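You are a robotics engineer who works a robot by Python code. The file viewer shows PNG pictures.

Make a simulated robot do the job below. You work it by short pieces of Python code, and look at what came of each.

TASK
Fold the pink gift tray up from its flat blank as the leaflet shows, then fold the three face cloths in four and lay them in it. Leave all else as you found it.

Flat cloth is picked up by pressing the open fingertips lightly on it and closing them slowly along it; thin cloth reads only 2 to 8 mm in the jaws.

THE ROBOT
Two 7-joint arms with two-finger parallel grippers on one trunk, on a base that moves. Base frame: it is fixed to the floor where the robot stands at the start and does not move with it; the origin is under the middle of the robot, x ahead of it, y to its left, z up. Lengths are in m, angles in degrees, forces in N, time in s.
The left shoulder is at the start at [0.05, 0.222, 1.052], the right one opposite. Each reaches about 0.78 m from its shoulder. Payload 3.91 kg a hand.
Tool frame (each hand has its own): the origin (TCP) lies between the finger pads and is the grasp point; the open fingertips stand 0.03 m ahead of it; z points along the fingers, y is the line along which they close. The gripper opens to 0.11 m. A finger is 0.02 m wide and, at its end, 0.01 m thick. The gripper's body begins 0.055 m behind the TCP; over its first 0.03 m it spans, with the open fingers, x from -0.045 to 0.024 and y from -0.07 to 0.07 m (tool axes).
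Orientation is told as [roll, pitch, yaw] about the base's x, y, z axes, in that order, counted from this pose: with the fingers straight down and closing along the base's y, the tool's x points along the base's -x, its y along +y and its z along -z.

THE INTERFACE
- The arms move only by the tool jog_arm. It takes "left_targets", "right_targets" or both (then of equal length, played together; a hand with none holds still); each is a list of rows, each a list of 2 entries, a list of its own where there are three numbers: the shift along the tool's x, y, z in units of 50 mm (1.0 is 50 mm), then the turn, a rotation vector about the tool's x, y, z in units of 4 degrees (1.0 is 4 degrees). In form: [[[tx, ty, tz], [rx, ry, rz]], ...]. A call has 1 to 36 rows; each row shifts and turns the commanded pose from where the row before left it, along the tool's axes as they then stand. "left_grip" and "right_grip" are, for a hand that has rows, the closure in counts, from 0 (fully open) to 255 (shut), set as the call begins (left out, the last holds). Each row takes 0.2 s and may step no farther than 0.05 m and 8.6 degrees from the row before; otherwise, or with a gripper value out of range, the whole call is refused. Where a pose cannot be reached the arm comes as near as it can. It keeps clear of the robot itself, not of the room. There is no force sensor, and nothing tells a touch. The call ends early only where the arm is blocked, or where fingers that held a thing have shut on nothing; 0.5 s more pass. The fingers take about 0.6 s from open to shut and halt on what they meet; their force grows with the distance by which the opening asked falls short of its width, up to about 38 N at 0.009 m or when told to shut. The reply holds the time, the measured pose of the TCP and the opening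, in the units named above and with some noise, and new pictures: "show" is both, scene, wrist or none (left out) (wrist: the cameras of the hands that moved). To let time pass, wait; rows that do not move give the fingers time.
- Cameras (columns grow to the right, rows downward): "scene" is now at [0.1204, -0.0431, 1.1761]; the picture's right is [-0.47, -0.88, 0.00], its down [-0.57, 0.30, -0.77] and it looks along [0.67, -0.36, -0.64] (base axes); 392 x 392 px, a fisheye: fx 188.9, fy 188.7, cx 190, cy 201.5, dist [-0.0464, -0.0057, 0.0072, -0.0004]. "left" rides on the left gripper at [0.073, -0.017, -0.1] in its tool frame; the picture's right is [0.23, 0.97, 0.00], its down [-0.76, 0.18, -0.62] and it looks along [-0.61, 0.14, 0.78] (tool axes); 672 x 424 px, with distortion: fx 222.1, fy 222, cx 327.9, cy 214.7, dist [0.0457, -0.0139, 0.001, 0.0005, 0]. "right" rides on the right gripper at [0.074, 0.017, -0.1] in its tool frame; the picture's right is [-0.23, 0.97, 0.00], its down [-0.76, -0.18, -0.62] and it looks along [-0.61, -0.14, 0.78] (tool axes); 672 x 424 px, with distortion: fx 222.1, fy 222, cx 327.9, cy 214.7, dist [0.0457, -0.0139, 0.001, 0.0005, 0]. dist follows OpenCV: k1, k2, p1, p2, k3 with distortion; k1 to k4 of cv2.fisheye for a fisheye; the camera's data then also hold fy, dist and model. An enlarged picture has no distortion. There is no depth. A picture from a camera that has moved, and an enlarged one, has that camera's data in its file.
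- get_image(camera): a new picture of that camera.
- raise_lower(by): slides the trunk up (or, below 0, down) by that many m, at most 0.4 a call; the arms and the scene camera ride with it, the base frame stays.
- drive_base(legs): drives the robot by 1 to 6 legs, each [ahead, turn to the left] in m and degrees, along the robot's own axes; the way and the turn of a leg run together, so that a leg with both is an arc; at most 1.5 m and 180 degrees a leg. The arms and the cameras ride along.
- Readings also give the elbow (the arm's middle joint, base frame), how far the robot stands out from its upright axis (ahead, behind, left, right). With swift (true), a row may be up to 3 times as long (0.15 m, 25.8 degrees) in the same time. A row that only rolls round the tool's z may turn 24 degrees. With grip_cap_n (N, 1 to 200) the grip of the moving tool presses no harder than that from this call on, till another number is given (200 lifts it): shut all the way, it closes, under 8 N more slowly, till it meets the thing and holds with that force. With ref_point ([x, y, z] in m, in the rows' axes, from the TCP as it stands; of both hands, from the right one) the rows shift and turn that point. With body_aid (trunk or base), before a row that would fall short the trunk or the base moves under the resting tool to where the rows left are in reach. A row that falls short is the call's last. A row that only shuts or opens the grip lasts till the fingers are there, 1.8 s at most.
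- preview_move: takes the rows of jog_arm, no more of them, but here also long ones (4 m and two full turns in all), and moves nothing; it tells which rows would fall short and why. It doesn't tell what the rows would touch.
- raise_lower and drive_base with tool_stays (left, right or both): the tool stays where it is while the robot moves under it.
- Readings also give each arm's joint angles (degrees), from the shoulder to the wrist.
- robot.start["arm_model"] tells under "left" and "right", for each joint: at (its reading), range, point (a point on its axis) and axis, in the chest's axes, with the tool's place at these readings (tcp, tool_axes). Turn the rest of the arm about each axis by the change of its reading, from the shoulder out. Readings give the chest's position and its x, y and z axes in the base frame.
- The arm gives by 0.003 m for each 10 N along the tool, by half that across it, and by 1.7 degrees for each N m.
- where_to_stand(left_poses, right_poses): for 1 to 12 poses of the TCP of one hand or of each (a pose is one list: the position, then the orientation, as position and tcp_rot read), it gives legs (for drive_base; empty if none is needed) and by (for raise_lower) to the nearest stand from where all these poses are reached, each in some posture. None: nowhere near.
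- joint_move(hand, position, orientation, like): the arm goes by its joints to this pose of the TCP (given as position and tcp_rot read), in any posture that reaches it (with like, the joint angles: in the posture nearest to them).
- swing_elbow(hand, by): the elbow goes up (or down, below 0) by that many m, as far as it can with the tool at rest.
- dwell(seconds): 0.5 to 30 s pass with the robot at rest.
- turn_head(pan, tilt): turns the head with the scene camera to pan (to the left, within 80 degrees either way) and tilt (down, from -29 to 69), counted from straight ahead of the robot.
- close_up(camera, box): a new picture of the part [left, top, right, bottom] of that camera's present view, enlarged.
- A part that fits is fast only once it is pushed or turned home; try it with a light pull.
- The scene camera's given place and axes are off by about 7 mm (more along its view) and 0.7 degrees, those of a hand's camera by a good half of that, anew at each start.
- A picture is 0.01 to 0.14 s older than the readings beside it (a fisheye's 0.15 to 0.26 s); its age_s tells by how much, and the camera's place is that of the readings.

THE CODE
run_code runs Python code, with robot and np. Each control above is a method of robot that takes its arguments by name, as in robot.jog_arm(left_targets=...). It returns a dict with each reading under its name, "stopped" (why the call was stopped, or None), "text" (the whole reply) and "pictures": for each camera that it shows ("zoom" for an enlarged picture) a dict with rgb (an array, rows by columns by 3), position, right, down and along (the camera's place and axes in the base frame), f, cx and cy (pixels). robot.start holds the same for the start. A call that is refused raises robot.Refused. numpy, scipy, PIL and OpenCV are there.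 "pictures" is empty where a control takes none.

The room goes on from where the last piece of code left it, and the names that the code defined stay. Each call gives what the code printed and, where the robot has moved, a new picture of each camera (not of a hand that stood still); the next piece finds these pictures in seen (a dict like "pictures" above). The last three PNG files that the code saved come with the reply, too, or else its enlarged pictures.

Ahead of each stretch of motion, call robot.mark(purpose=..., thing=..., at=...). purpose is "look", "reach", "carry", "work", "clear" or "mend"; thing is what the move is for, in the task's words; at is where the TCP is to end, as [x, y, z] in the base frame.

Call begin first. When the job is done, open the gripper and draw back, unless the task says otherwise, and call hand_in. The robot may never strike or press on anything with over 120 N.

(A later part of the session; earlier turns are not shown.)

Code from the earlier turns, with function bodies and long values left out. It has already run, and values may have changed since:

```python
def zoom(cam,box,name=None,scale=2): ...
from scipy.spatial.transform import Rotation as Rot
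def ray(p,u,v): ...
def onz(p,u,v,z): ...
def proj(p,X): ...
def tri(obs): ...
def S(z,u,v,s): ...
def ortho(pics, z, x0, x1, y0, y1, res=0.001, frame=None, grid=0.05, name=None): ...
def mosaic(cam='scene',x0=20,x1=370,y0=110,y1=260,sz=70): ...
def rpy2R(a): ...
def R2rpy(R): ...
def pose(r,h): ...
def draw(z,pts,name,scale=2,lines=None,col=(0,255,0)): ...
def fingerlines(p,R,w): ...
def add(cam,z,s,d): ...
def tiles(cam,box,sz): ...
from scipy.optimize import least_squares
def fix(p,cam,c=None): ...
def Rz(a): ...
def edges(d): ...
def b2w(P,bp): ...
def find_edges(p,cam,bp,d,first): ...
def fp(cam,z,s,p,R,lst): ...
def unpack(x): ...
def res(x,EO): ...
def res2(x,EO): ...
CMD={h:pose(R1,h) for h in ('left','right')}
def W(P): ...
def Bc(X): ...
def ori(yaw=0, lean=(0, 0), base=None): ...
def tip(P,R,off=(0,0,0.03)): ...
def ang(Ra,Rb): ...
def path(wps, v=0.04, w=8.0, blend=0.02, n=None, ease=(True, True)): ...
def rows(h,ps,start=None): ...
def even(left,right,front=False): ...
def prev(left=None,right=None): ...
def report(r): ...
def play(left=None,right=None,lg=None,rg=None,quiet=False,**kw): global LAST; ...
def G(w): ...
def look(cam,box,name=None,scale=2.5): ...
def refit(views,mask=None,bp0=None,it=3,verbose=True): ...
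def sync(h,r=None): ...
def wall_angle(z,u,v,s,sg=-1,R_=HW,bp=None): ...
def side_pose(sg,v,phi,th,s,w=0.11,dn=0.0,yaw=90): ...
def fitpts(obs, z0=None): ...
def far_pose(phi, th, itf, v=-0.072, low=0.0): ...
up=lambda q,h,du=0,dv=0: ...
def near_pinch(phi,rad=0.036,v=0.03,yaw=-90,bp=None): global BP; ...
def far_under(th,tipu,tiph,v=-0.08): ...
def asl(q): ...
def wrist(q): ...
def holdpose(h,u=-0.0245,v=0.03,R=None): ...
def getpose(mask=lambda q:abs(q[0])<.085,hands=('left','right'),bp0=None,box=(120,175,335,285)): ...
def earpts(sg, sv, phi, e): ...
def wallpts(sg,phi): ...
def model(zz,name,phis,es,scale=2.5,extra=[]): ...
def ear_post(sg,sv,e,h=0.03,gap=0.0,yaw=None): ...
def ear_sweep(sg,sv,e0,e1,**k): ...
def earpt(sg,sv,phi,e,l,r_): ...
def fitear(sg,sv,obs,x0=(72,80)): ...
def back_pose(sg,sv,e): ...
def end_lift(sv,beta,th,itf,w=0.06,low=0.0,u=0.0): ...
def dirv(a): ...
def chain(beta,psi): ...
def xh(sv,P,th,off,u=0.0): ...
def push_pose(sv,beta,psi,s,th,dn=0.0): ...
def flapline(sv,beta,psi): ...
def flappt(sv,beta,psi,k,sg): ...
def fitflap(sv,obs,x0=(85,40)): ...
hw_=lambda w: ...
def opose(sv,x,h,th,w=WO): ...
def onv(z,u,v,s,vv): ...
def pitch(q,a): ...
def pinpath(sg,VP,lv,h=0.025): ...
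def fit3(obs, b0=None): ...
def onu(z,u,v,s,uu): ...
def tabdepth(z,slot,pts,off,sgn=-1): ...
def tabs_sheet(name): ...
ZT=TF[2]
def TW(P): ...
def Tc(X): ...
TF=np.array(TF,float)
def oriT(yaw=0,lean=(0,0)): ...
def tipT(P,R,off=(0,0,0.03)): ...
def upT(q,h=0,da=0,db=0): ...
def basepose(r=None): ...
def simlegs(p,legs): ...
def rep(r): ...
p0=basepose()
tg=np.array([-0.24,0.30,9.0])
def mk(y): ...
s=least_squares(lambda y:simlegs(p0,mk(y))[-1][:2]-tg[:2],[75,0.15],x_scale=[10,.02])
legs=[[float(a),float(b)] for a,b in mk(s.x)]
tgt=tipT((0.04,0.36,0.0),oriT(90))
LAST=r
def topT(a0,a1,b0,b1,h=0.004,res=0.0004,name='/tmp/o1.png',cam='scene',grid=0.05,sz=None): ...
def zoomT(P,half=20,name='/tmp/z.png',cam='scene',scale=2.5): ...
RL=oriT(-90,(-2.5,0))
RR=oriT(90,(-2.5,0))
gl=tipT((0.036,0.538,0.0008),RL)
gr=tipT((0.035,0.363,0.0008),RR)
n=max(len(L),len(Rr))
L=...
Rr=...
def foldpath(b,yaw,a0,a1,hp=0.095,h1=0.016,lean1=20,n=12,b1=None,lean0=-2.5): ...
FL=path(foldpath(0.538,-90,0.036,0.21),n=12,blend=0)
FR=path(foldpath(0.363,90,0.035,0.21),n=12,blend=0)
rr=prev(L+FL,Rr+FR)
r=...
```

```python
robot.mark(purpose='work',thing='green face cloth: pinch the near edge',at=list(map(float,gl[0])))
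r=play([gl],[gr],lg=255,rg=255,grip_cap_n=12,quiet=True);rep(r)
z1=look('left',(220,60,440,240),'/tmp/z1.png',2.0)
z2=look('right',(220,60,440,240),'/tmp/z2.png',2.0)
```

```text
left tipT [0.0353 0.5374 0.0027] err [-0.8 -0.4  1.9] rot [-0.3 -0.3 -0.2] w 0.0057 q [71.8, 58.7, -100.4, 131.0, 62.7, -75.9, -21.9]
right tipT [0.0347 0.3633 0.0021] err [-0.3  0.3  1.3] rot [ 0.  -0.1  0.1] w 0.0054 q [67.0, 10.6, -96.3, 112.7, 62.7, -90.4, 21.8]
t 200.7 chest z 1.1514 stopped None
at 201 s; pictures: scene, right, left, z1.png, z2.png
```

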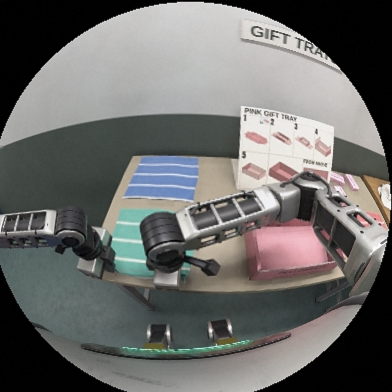

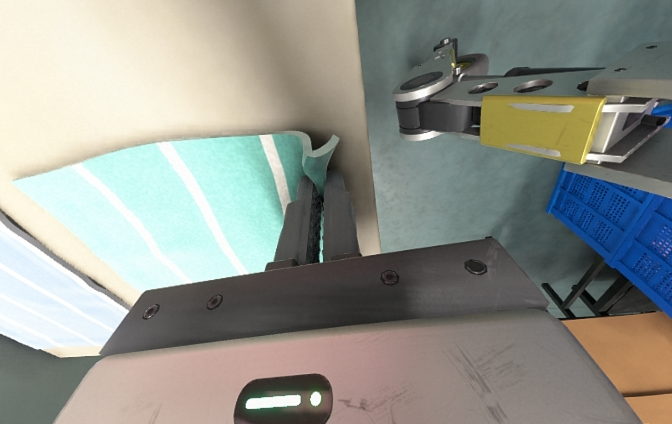

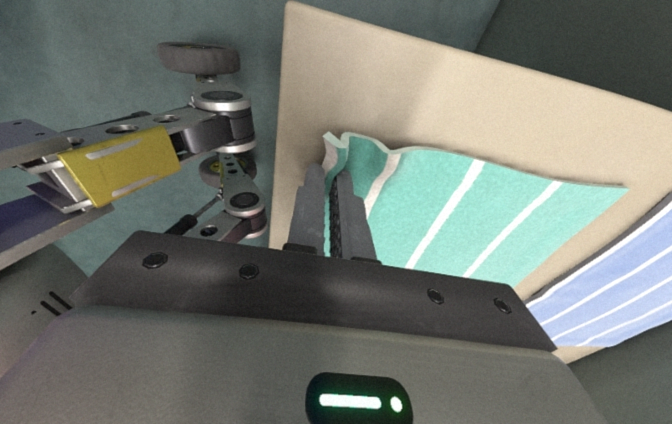

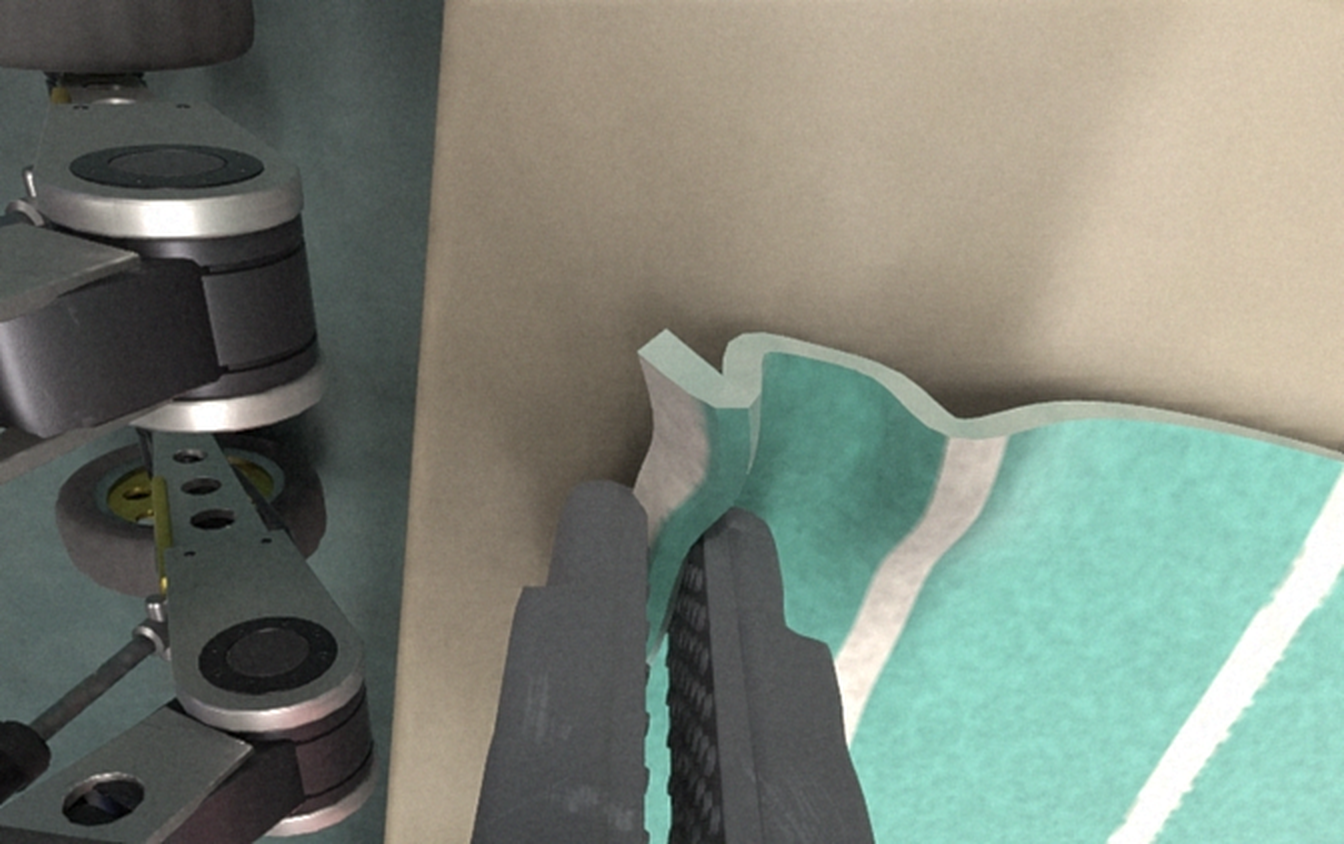

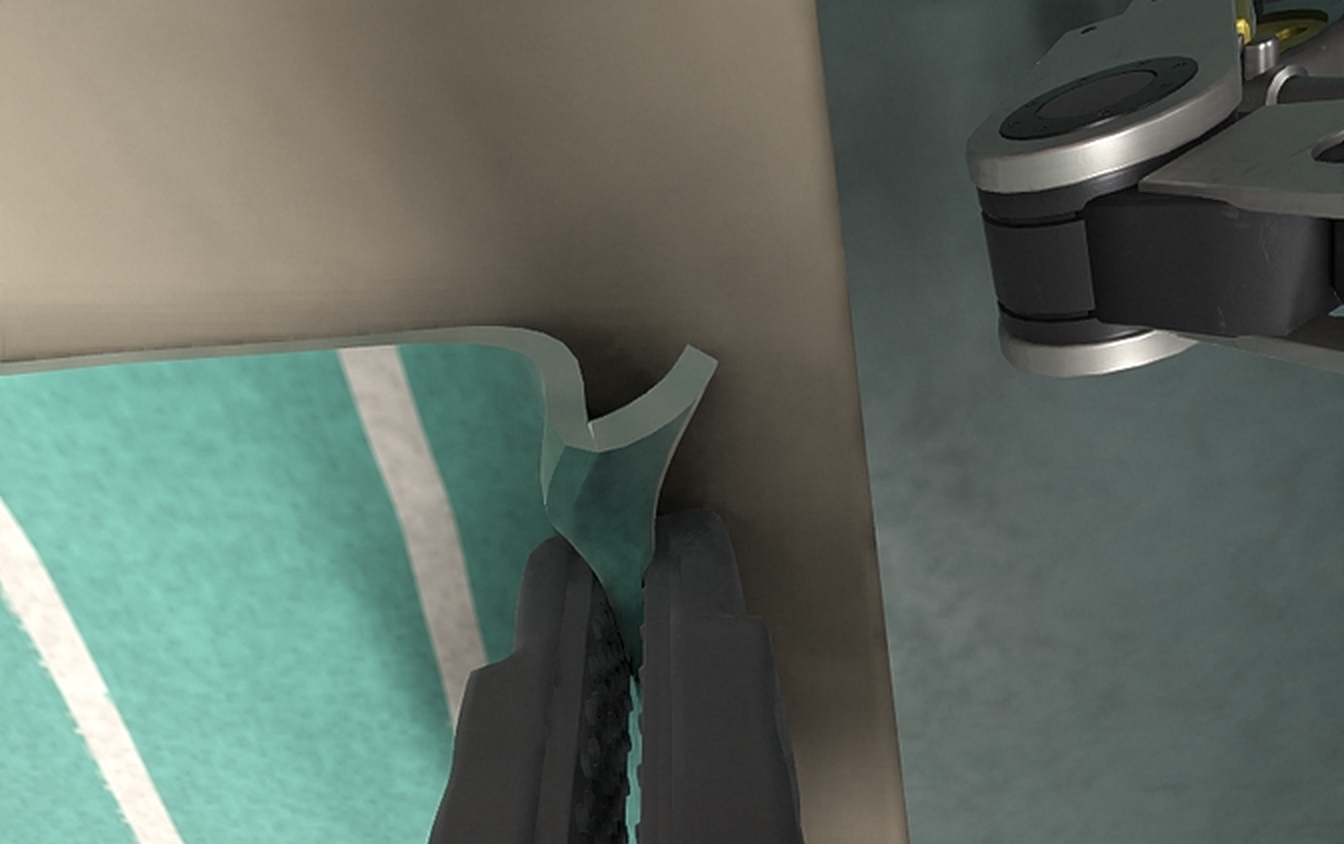

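```python
o=topT(-0.02,0.32,0.28,0.62,h=0.004,name='/tmp/o0.png')
FL=path([CMD['left']]+foldpath(0.538,-90,0.036,0.200,hp=0.088,h1=0.022)[1:],n=13,blend=0);FR=path([CMD['right']]+foldpath(0.363,90,0.035,0.196,hp=0.088,h1=0.022,b1=0.360)[1:],n=13,blend=0)
rr=prev(FL,FR)
if 'every row' in rr['text']:
    robot.mark(purpose='work',thing='green face cloth: first fold',at=list(map(float,FL[-1][0])))
    r=play(FL,FR,quiet=True);rep(r)
    o=topT(-0.02,0.32,0.28,0.62,h=0.004)
```

```text
every row is in reach
left tipT [0.2002 0.5386 0.0221] err [0.  0.5 0.1] rot [ 0.1 -0.3  0.3] w 0.0048 q [78.9, 26.0, -95.1, 66.5, 95.4, -93.6, -57.4]
right tipT [0.1956 0.3602 0.022 ] err [-0.4  0.1  0. ] rot [0.2 0.  0.2] w 0.0051 q [71.1, 6.2, -82.3, 61.3, 88.8, -94.9, -27.3]
t 204.3 chest z 1.1509 stopped None
at 204 s; pictures: scene, right, left, o0.png, o1.png
```

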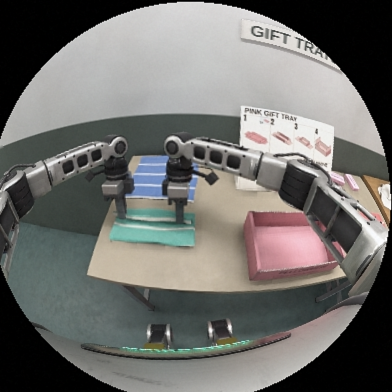

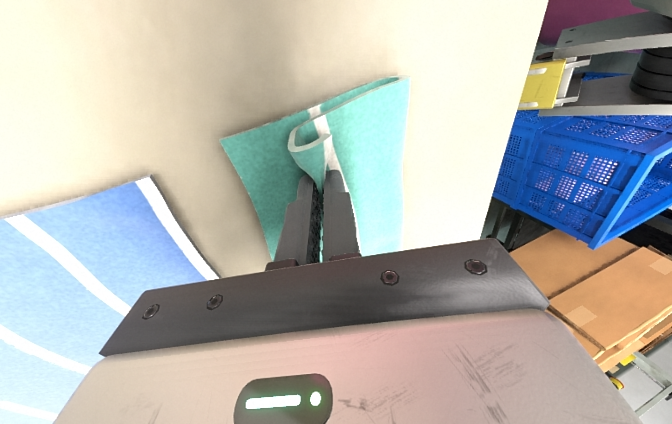

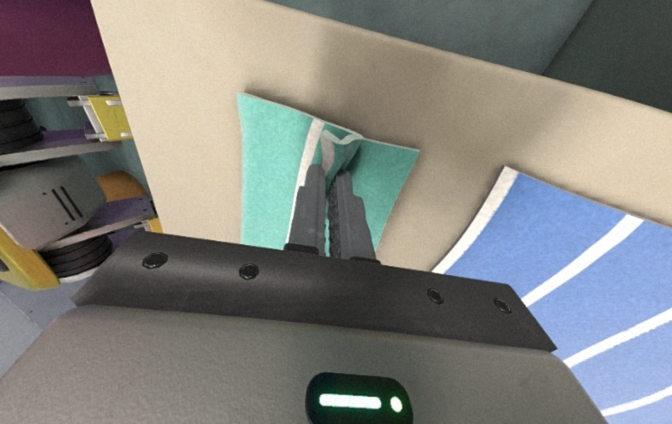

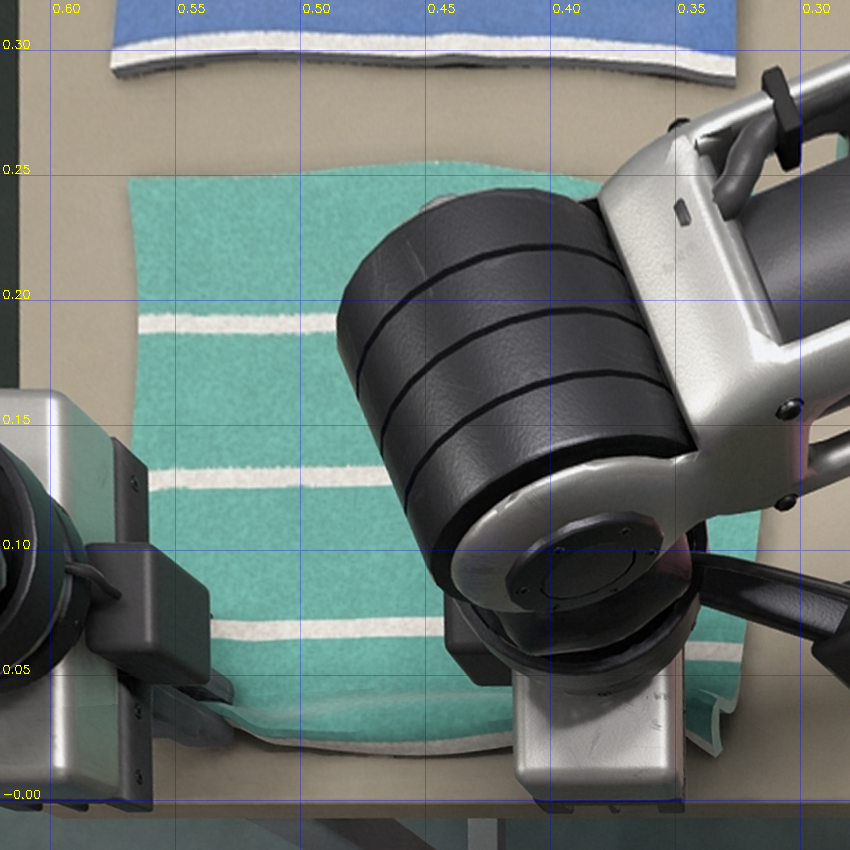

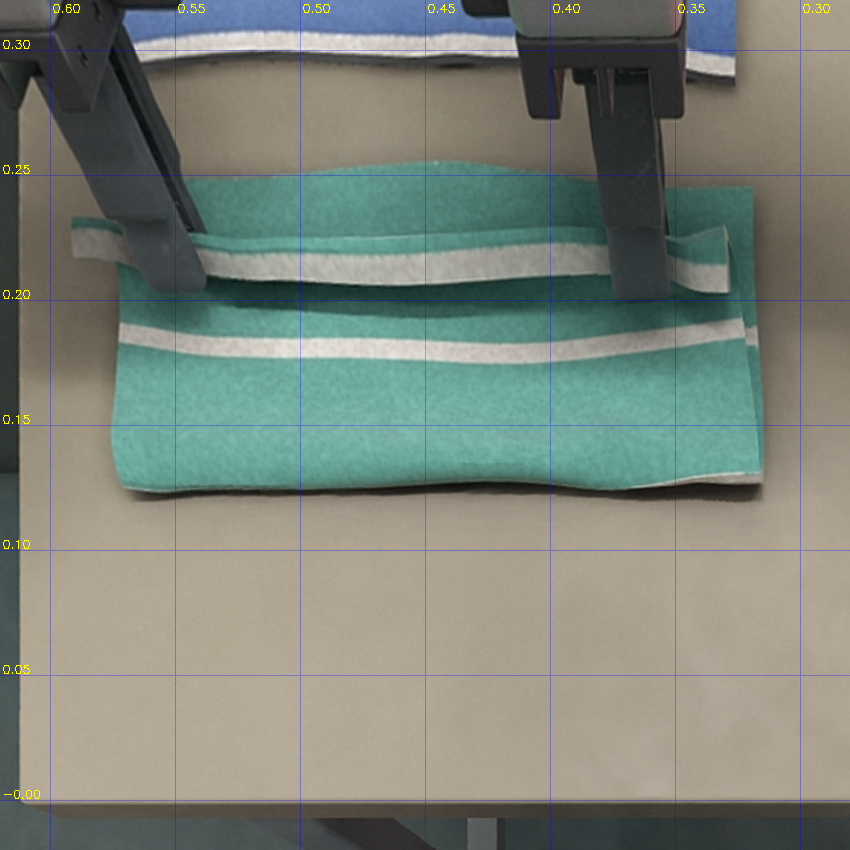

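```python
def sweep(b,yaw,a1,db=-0.004):
    return [tipT((a1+da,b+db*f,h),oriT(yaw,(ln,0))) for da,h,ln,f in ((0.006,0.018,16,.3),(0.018,0.0145,10,.7),(0.032,0.0135,5,1),(0.046,0.0135,1,1),(0.058,0.018,0,1),(0.066,0.035,0,1),(0.07,0.055,0,1),(0.071,0.065,0,1))]
L=sweep(0.538,-90,0.200);Rr=sweep(0.360,90,0.196)
rr=prev(L,Rr)
if 'every row' in rr['text']:
    robot.mark(purpose='clear',thing='green face cloth: let go and stroke the edge flat',at=list(map(float,L[-1][0])))
    r=play(L,Rr,lg=G(0.022),rg=G(0.022),quiet=True);rep(r)
    o=topT(0.08,0.32,0.28,0.62,h=0.008,res=0.0003)
```

```text
every row is in reach
left tipT [0.2703 0.535  0.0651] err [-0.7  1.   0.1] rot [0.  0.  0.2] w 0.0219 q [84.0, 28.2, -93.0, 71.9, 86.7, -82.8, -54.1]
right tipT [0.266  0.3561 0.0654] err [-1.1  0.1  0.4] rot [ 0.  -0.1  0.2] w 0.0219 q [78.5, 9.2, -84.4, 68.1, 77.9, -89.1, -23.4]
t 207.0 chest z 1.1518 stopped None
at 207 s; pictures: scene, right, left, o1.png
```

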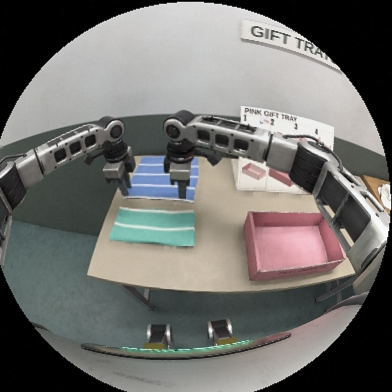

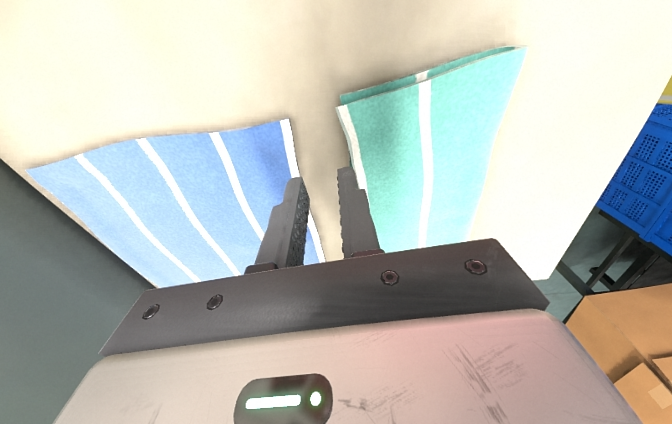

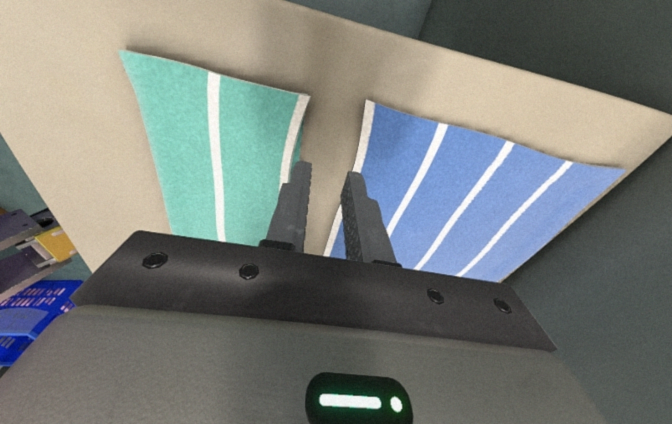

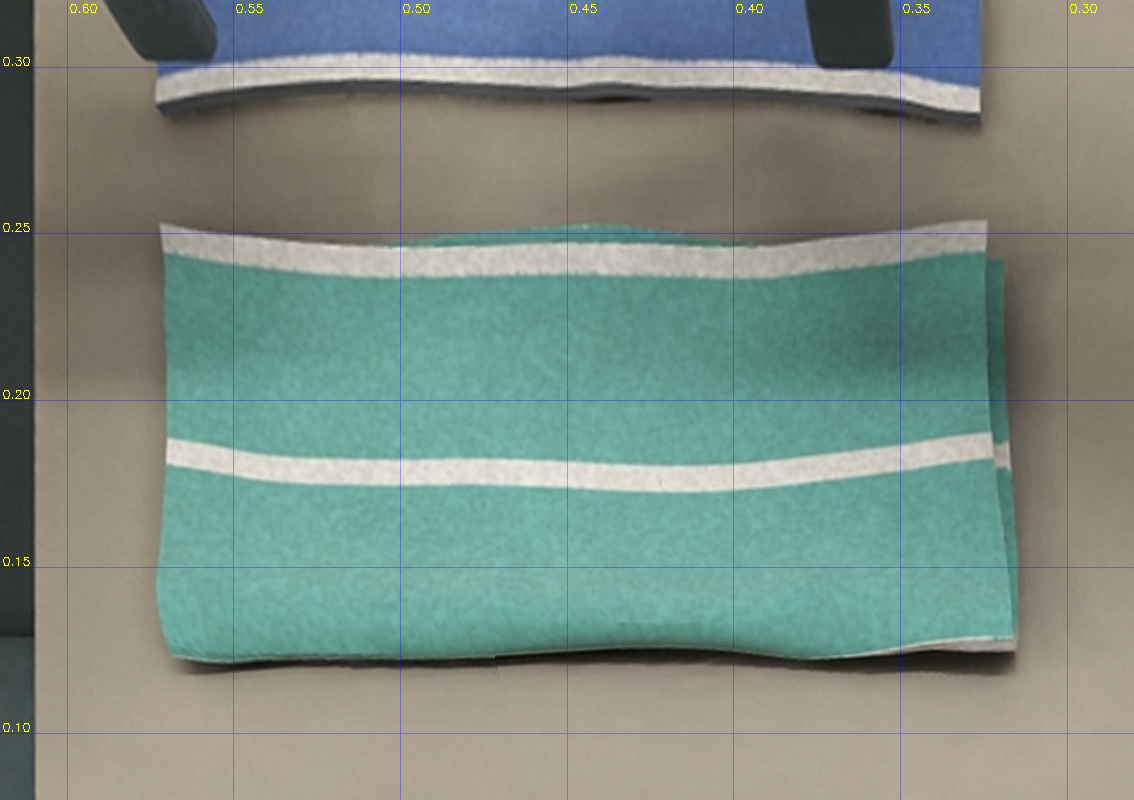

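```python
gm=tipT((0.181,0.445,0.0048),oriT(0))
Rr=path([CMD['right'],tipT((0.22,0.40,0.06),oriT(45)),upT(gm,0.028),upT(gm,0.008)],v=0.03,w=8.3,blend=0.012)+[upT(gm,0.003),gm]
lw=tipT((0.30,0.585,0.075),oriT(-90,(-2.5,0)))
L=path([CMD['left'],lw],n=5);L+=[L[-1]]*(len(Rr)-len(L))
rr=prev(L,Rr+[upT(gm,0.1),upT(gm,0.2)])
if 'every row' in rr['text']:
    robot.mark(purpose='reach',thing='green face cloth: middle of the folded strip',at=list(map(float,gm[0])))
    r=play(L,Rr,lg=G(0.05),rg=G(0.07),quiet=True);rep(r)
    z2=look('right',(180,40,480,260),'/tmp/z2.png',2.0)
```

```text
every row is in reach
left tipT [0.2998 0.5861 0.0753] err [-0.   1.   0.3] rot [0.1 0.3 0.1] w 0.0498 q [84.7, 29.3, -91.5, 62.8, 86.7, -82.2, -64.4]
right tipT [0.1802 0.4452 0.0066] err [-0.8  0.2  1.8] rot [-0.1  0.  -0. ] w 0.0696 q [68.5, -4.3, -84.5, 67.2, 67.5, -88.1, 79.2]
t 210.5 chest z 1.1509 stopped None
at 210 s; pictures: scene, right, left, z2.png
```

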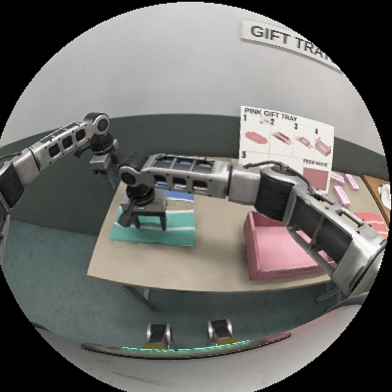

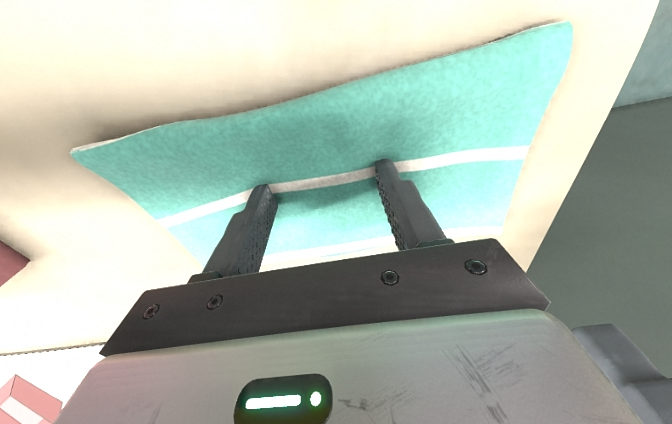

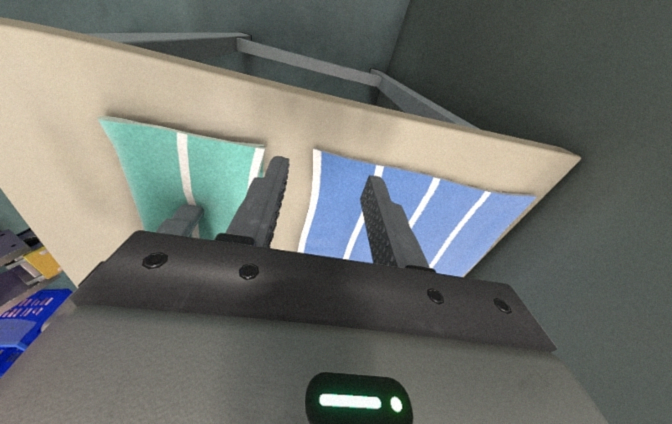

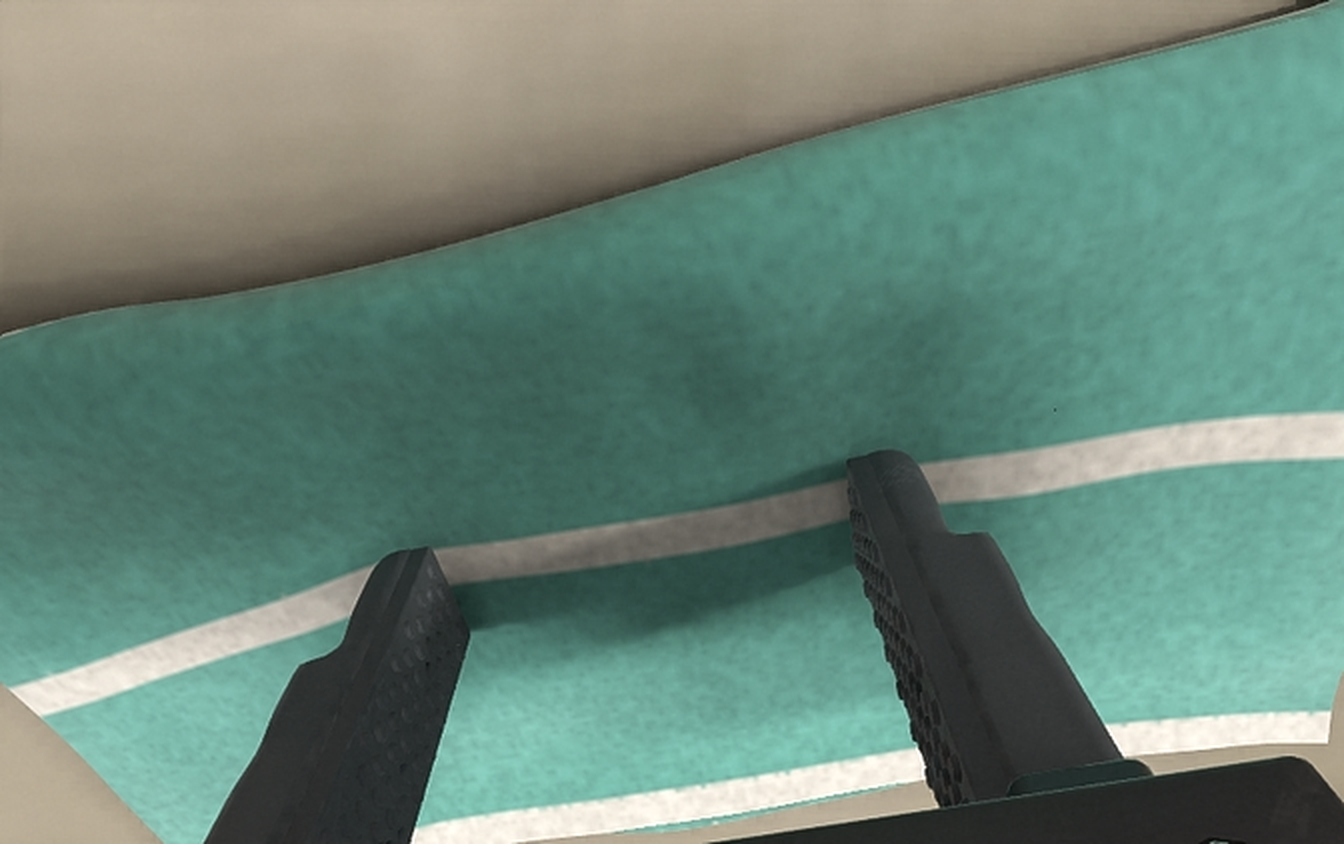

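```python
robot.mark(purpose='work',thing='green face cloth: pinch the middle',at=list(map(float,gm[0])))
r=play(None,[gm],rg=255,grip_cap_n=12,quiet=True);rep(r)
z2=look('right',(180,20,480,240),'/tmp/z2.png',2.0)
z1=look('left',(90,100,290,250),'/tmp/z1.png',2.0)
o=topT(0.08,0.32,0.28,0.62,h=0.006,res=0.0003)
```

```text
left tipT [0.2998 0.586  0.0754] err [-0.1  0.9  0.4] rot [0.1 0.3 0.1] w 0.0498 q [84.7, 29.3, -91.5, 62.8, 86.7, -82.2, -64.4]
right tipT [0.18   0.4457 0.007 ] err [-1.   0.7  2.2] rot [ 0.  0. -0.] w 0.0162 q [68.4, -4.4, -84.3, 67.2, 67.3, -88.2, 79.1]
t 215.2 chest z 1.1508 stopped None
at 215 s; pictures: scene, right, z2.png, z1.png, o1.png
```

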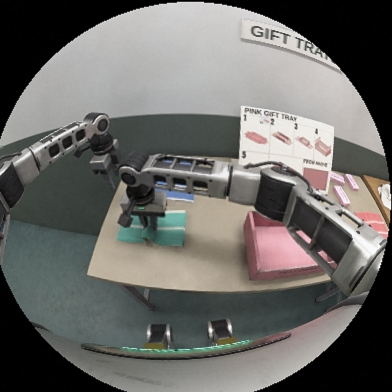

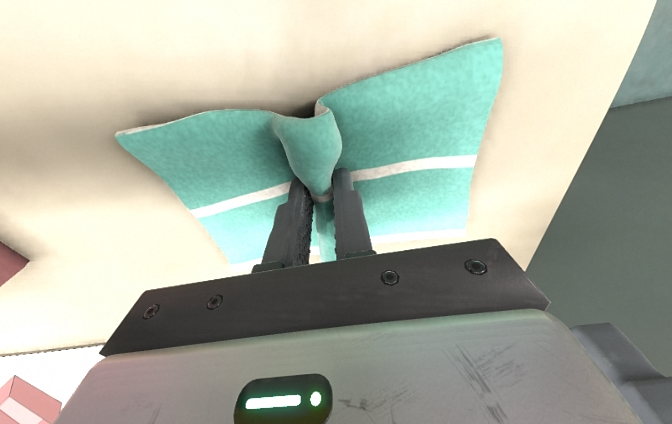

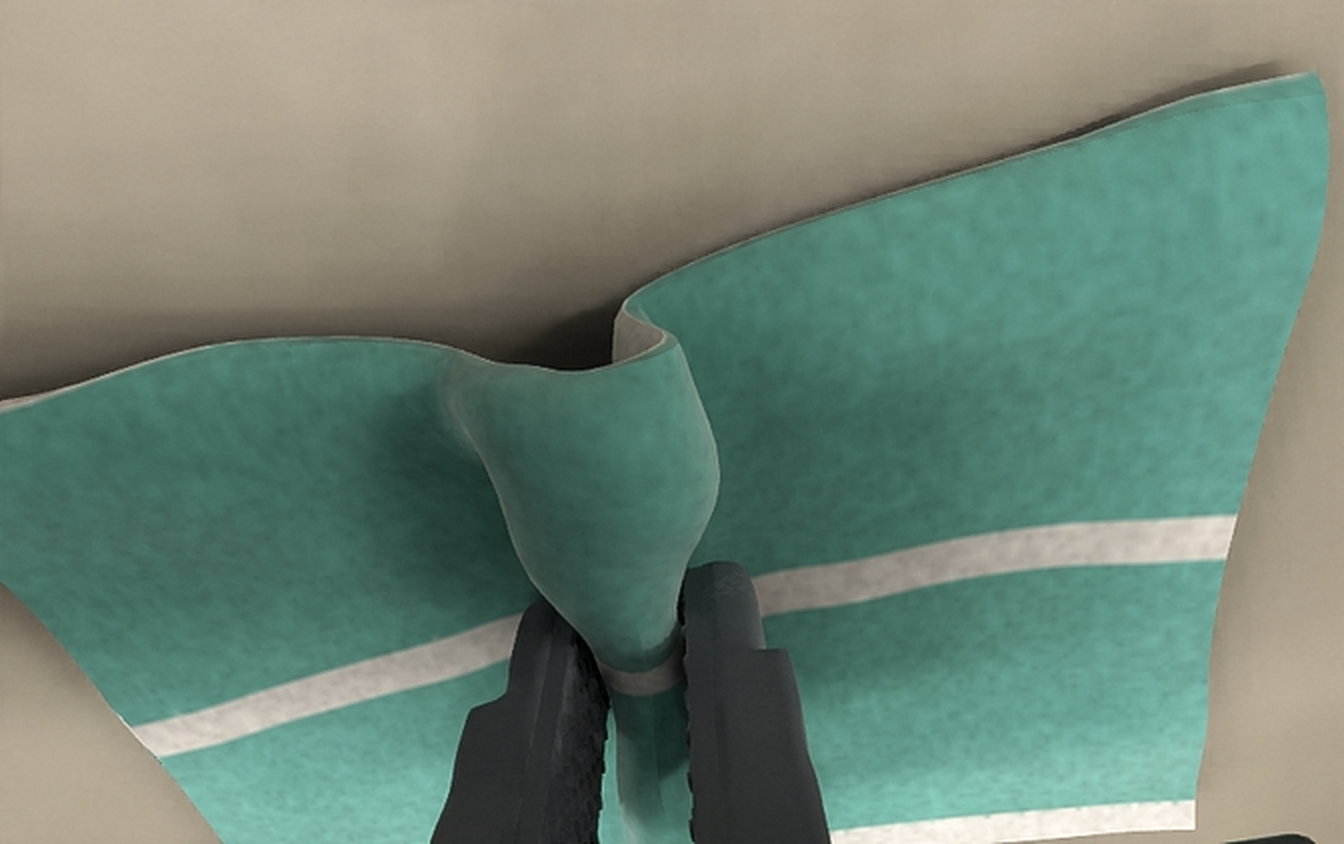

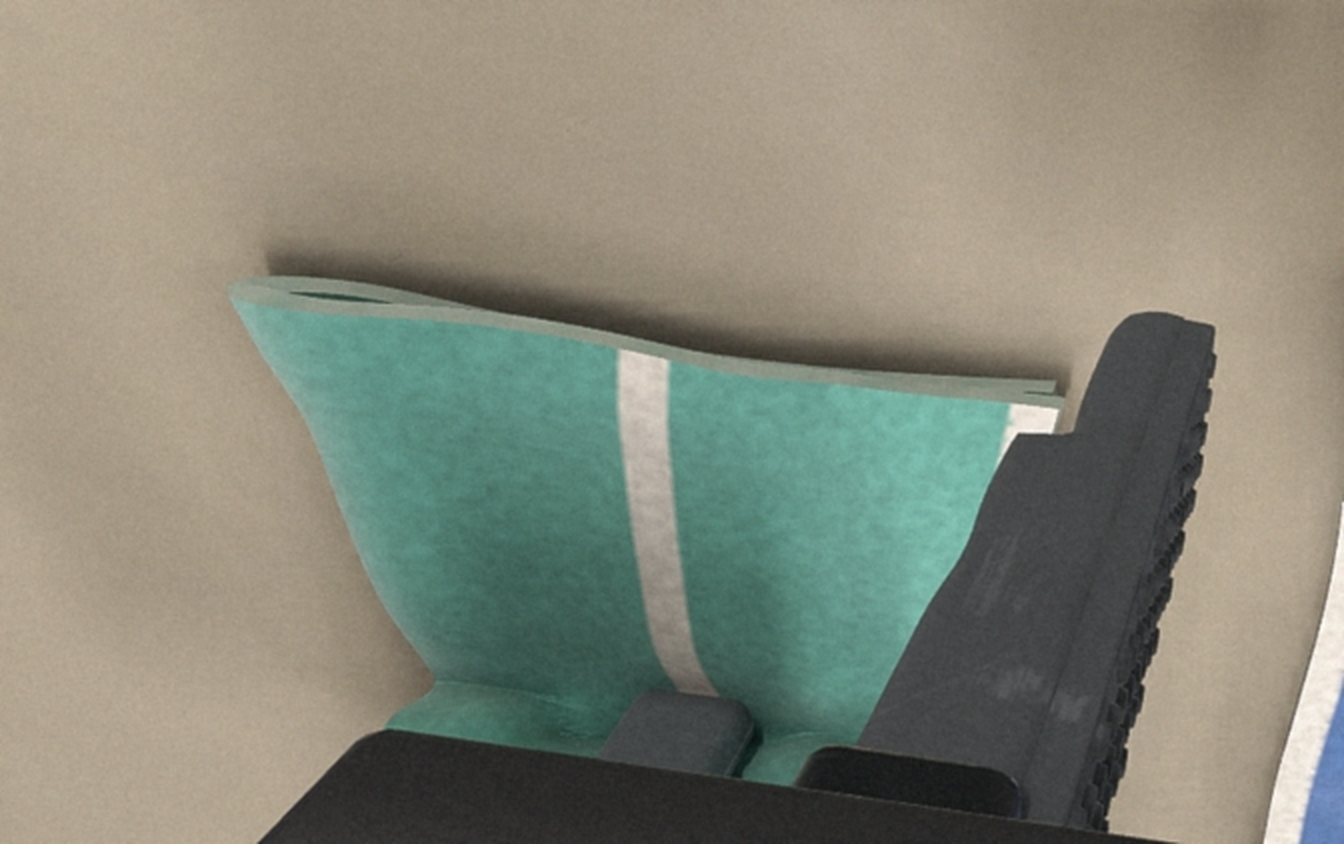

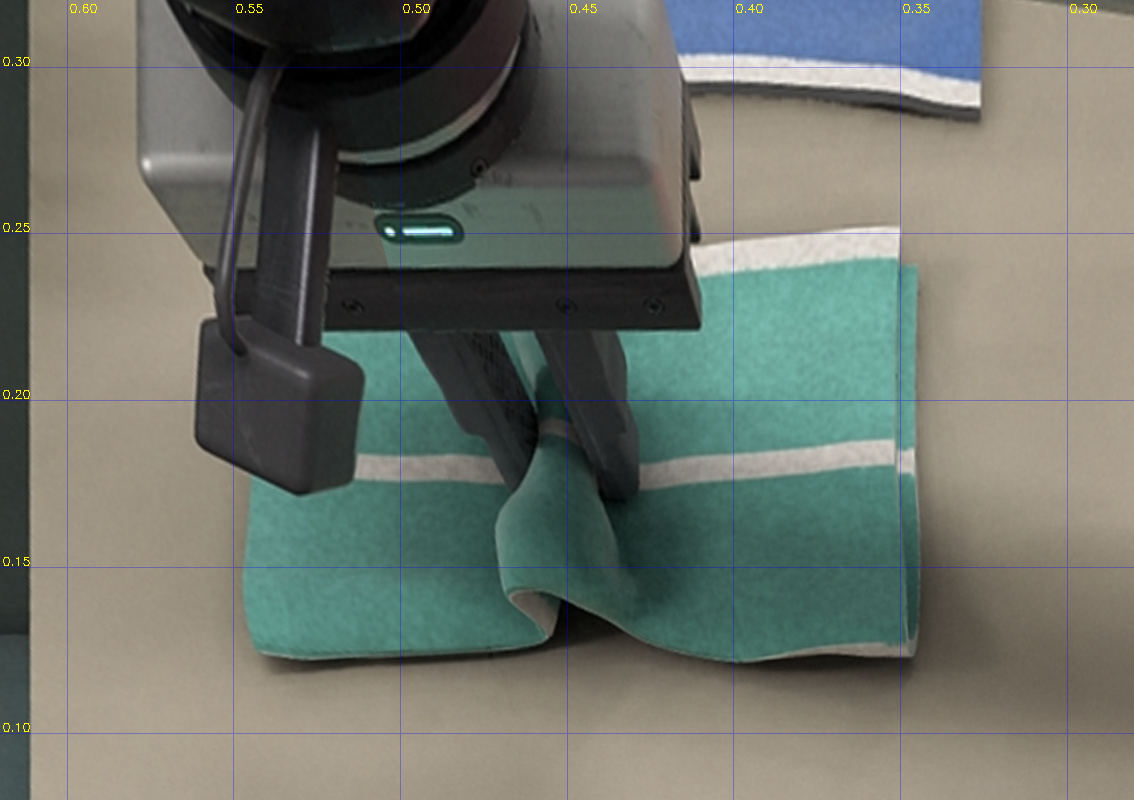

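```python
c1=tipT((0.178,0.443,0.10),oriT(0));c2=tipT((0.165,0.40,0.17),oriT(0));c3=tipT((0.14,0.29,0.20),oriT(1.4))
Rr=path([CMD['right'],c1,c2,c3],v=0.026,blend=0.025)
print(len(Rr))
rr=prev(None,Rr+path([c3,tipT((0.12,0.10,0.20),oriT(1.4))]))
if 'every row' in rr['text']:
    robot.mark(purpose='work',thing='green face cloth: second fold, hanging from its middle',at=list(map(float,c3[0])))
    r=play(None,Rr,quiet=True);rep(r)
    z=zoomT((0.14,0.29,0.15),55,'/tmp/z.png')
```

```text
13
every row is in reach
left tipT [0.2996 0.5862 0.0749] err [-0.5  1.2 -0.1] rot [ 0.  -0.1  0.2] w 0.0498 q [85.0, 29.7, -92.4, 63.5, 87.1, -81.5, -64.0]
right tipT [0.1393 0.2905 0.2007] err [-0.8  0.6  0.7] rot [-0.2 -0.1  0.1] w 0.0153 q [93.9, 27.3, -80.8, 110.1, 97.0, -99.3, 90.5]
t 218.2 chest z 1.1511 stopped None
at 218 s; pictures: scene, right, z.png
```

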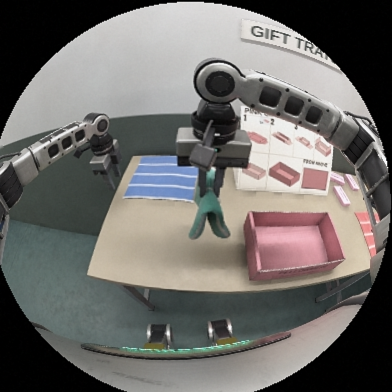

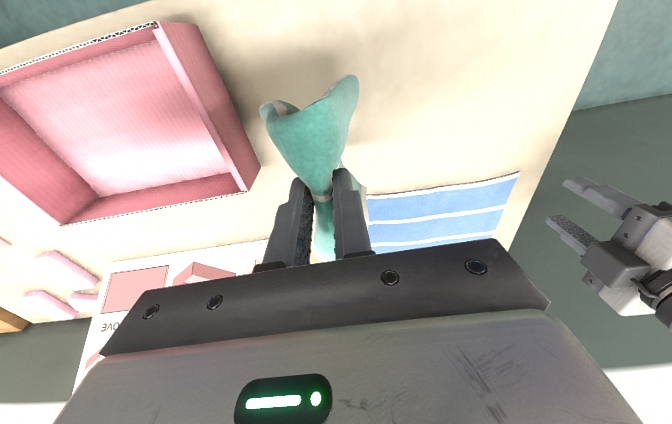

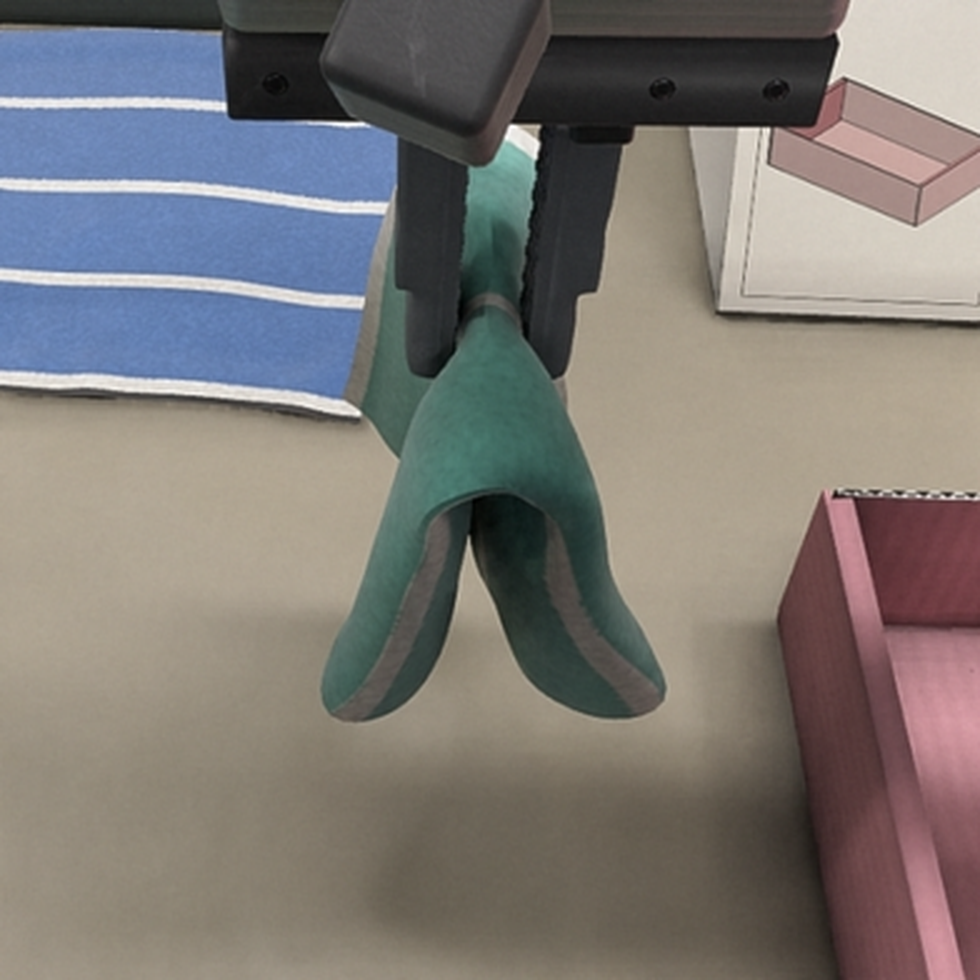

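```python
def lay(sg,v,h,ln,u=-0.005): return tip((u,v,h),ori(0,(0,sg*ln)))
Rr=path([CMD['right'],lay(-1,0.14,0.197,15,0.0),lay(-1,0.062,0.155,28),lay(-1,0.04,0.112,32)],v=0.028,blend=0.015)
rest=[lay(-1,*a) for a in ((0.028,0.100,32),(0.012,0.089,32),(-0.005,0.078,31),(-0.023,0.064,29),(-0.04,0.05,26),(-0.056,0.038,22),(-0.07,0.03,18),(-0.082,0.026,15),(-0.088,0.025,14))]
rr=prev(None,Rr+rest)
if 'every row' in rr['text']:
    robot.mark(purpose='carry',thing='green face cloth: into the tray',at=list(map(float,rest[-1][0])))
    r=play(None,Rr,quiet=True);rep(r)
    z=zoomT((0.12,0.07,0.06),50,'/tmp/z.png')
    z2=look('right',(200,20,520,240),'/tmp/z2.png',2.0)
```

```text
every row is in reach
left tipT [0.2995 0.5861 0.0753] err [-0.5  1.1  0.3] rot [ 0.  -0.1  0.1] w 0.0498 q [85.0, 29.7, -92.3, 63.5, 87.1, -81.5, -64.0]
right tipT [0.1115 0.0608 0.1147] err [-0.9 -0.3 -0. ] rot [-0.1 -0.1 -0.1] w 0.0141 q [66.2, 95.7, -78.2, 124.0, 114.1, -61.9, 26.1]
t 222.6 chest z 1.1512 stopped None
at 223 s; pictures: scene, right, z.png, z2.png
```

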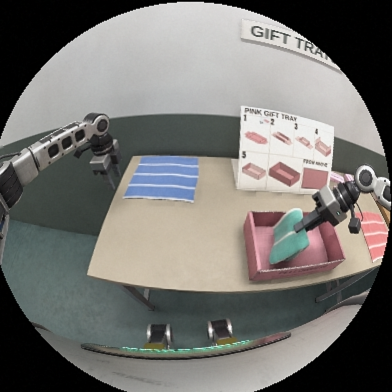

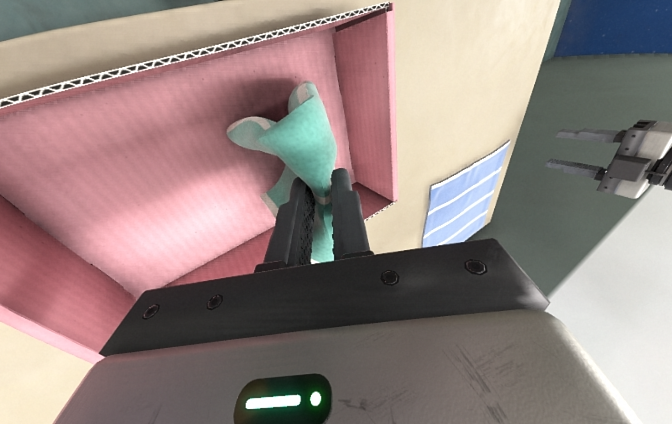

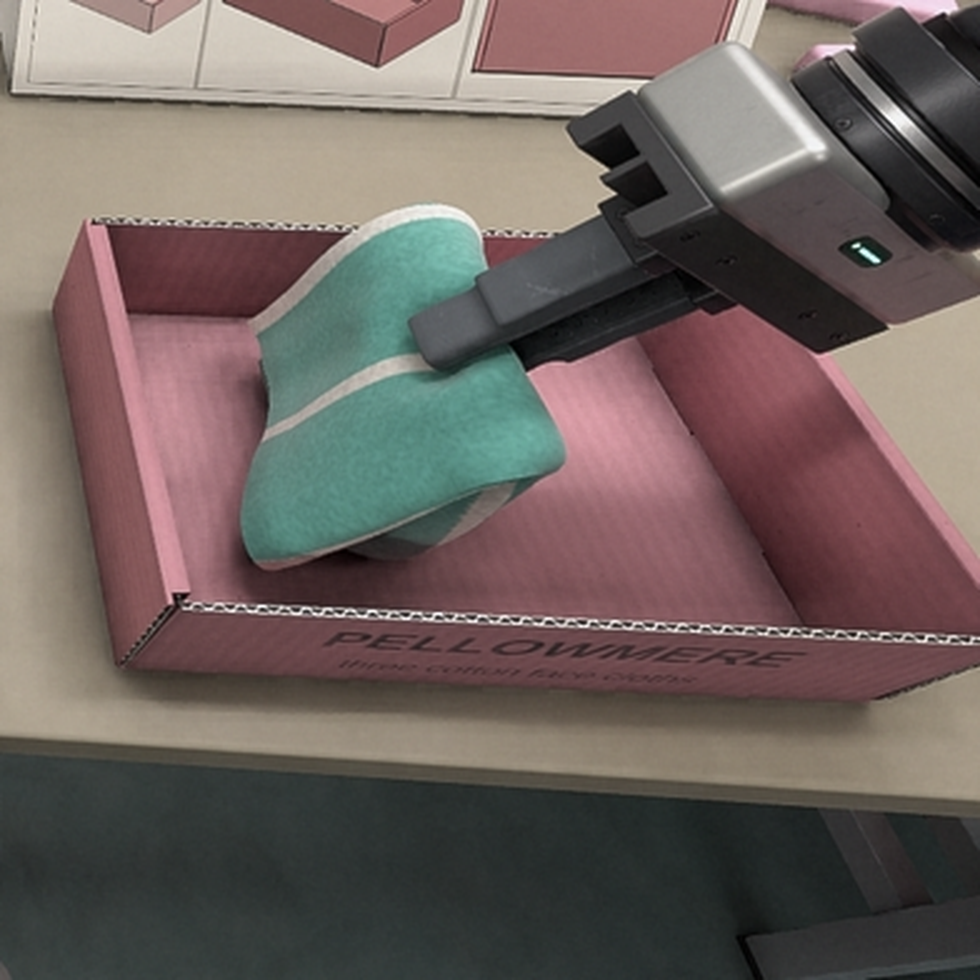

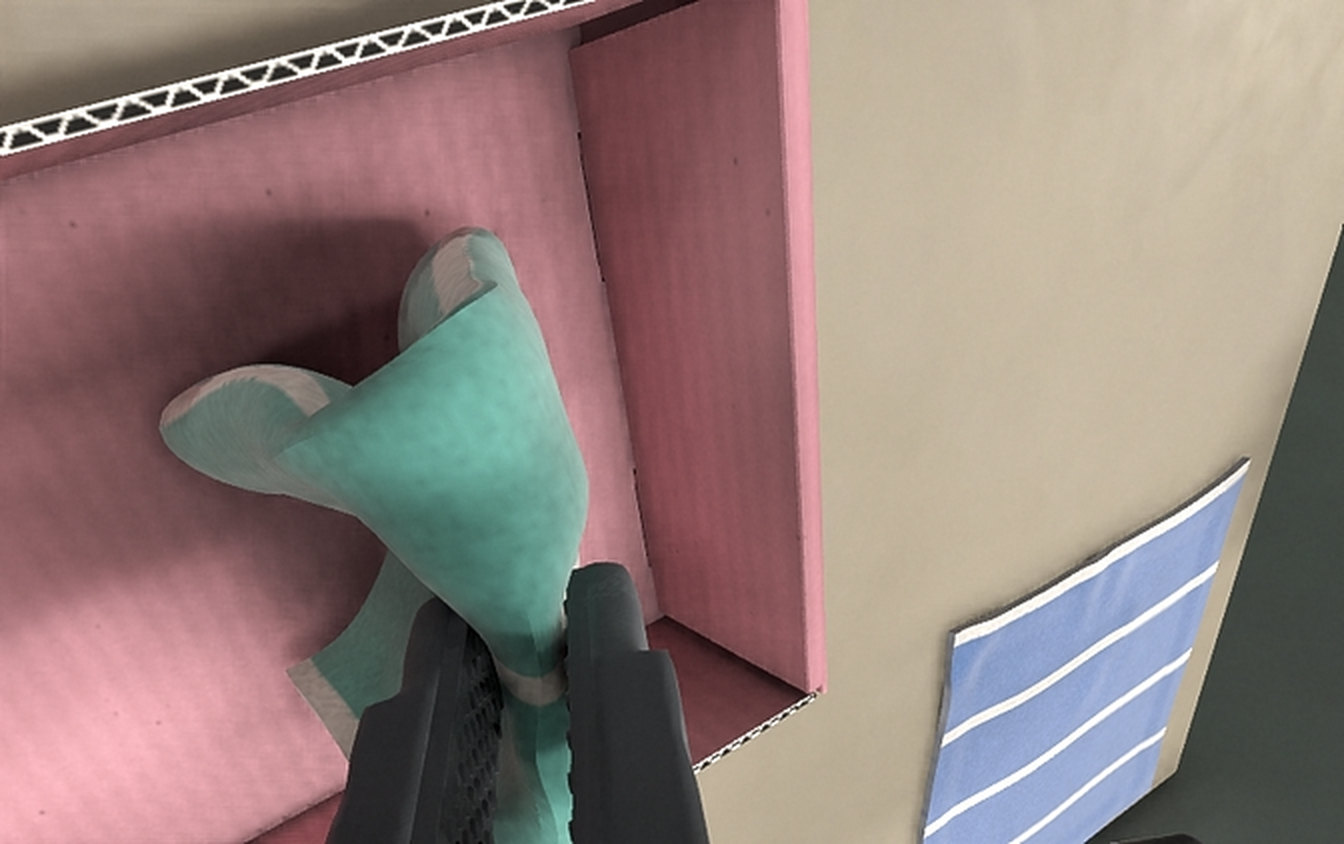

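```python
r=play(None,rest,quiet=True);rep(r)
z=zoomT((0.12,0.0,0.03),45,'/tmp/z.png')
z2=look('right',(200,0,560,240),'/tmp/z2.png',2.0)
```

```text
left tipT [0.2996 0.5861 0.0752] err [-0.4  1.1  0.2] rot [ 0.  -0.1  0.1] w 0.0498 q [85.0, 29.7, -92.3, 63.5, 87.1, -81.5, -64.0]
right tipT [ 0.1145 -0.067   0.0279] err [-1.  -0.1  0.1] rot [-0.1 -0.2  0.1] w 0.0138 q [57.5, 97.5, -82.7, 112.5, 98.5, -60.4, 16.7]
t 225.3 chest z 1.1512 stopped None
at 225 s; pictures: scene, right, z.png, z2.png
```

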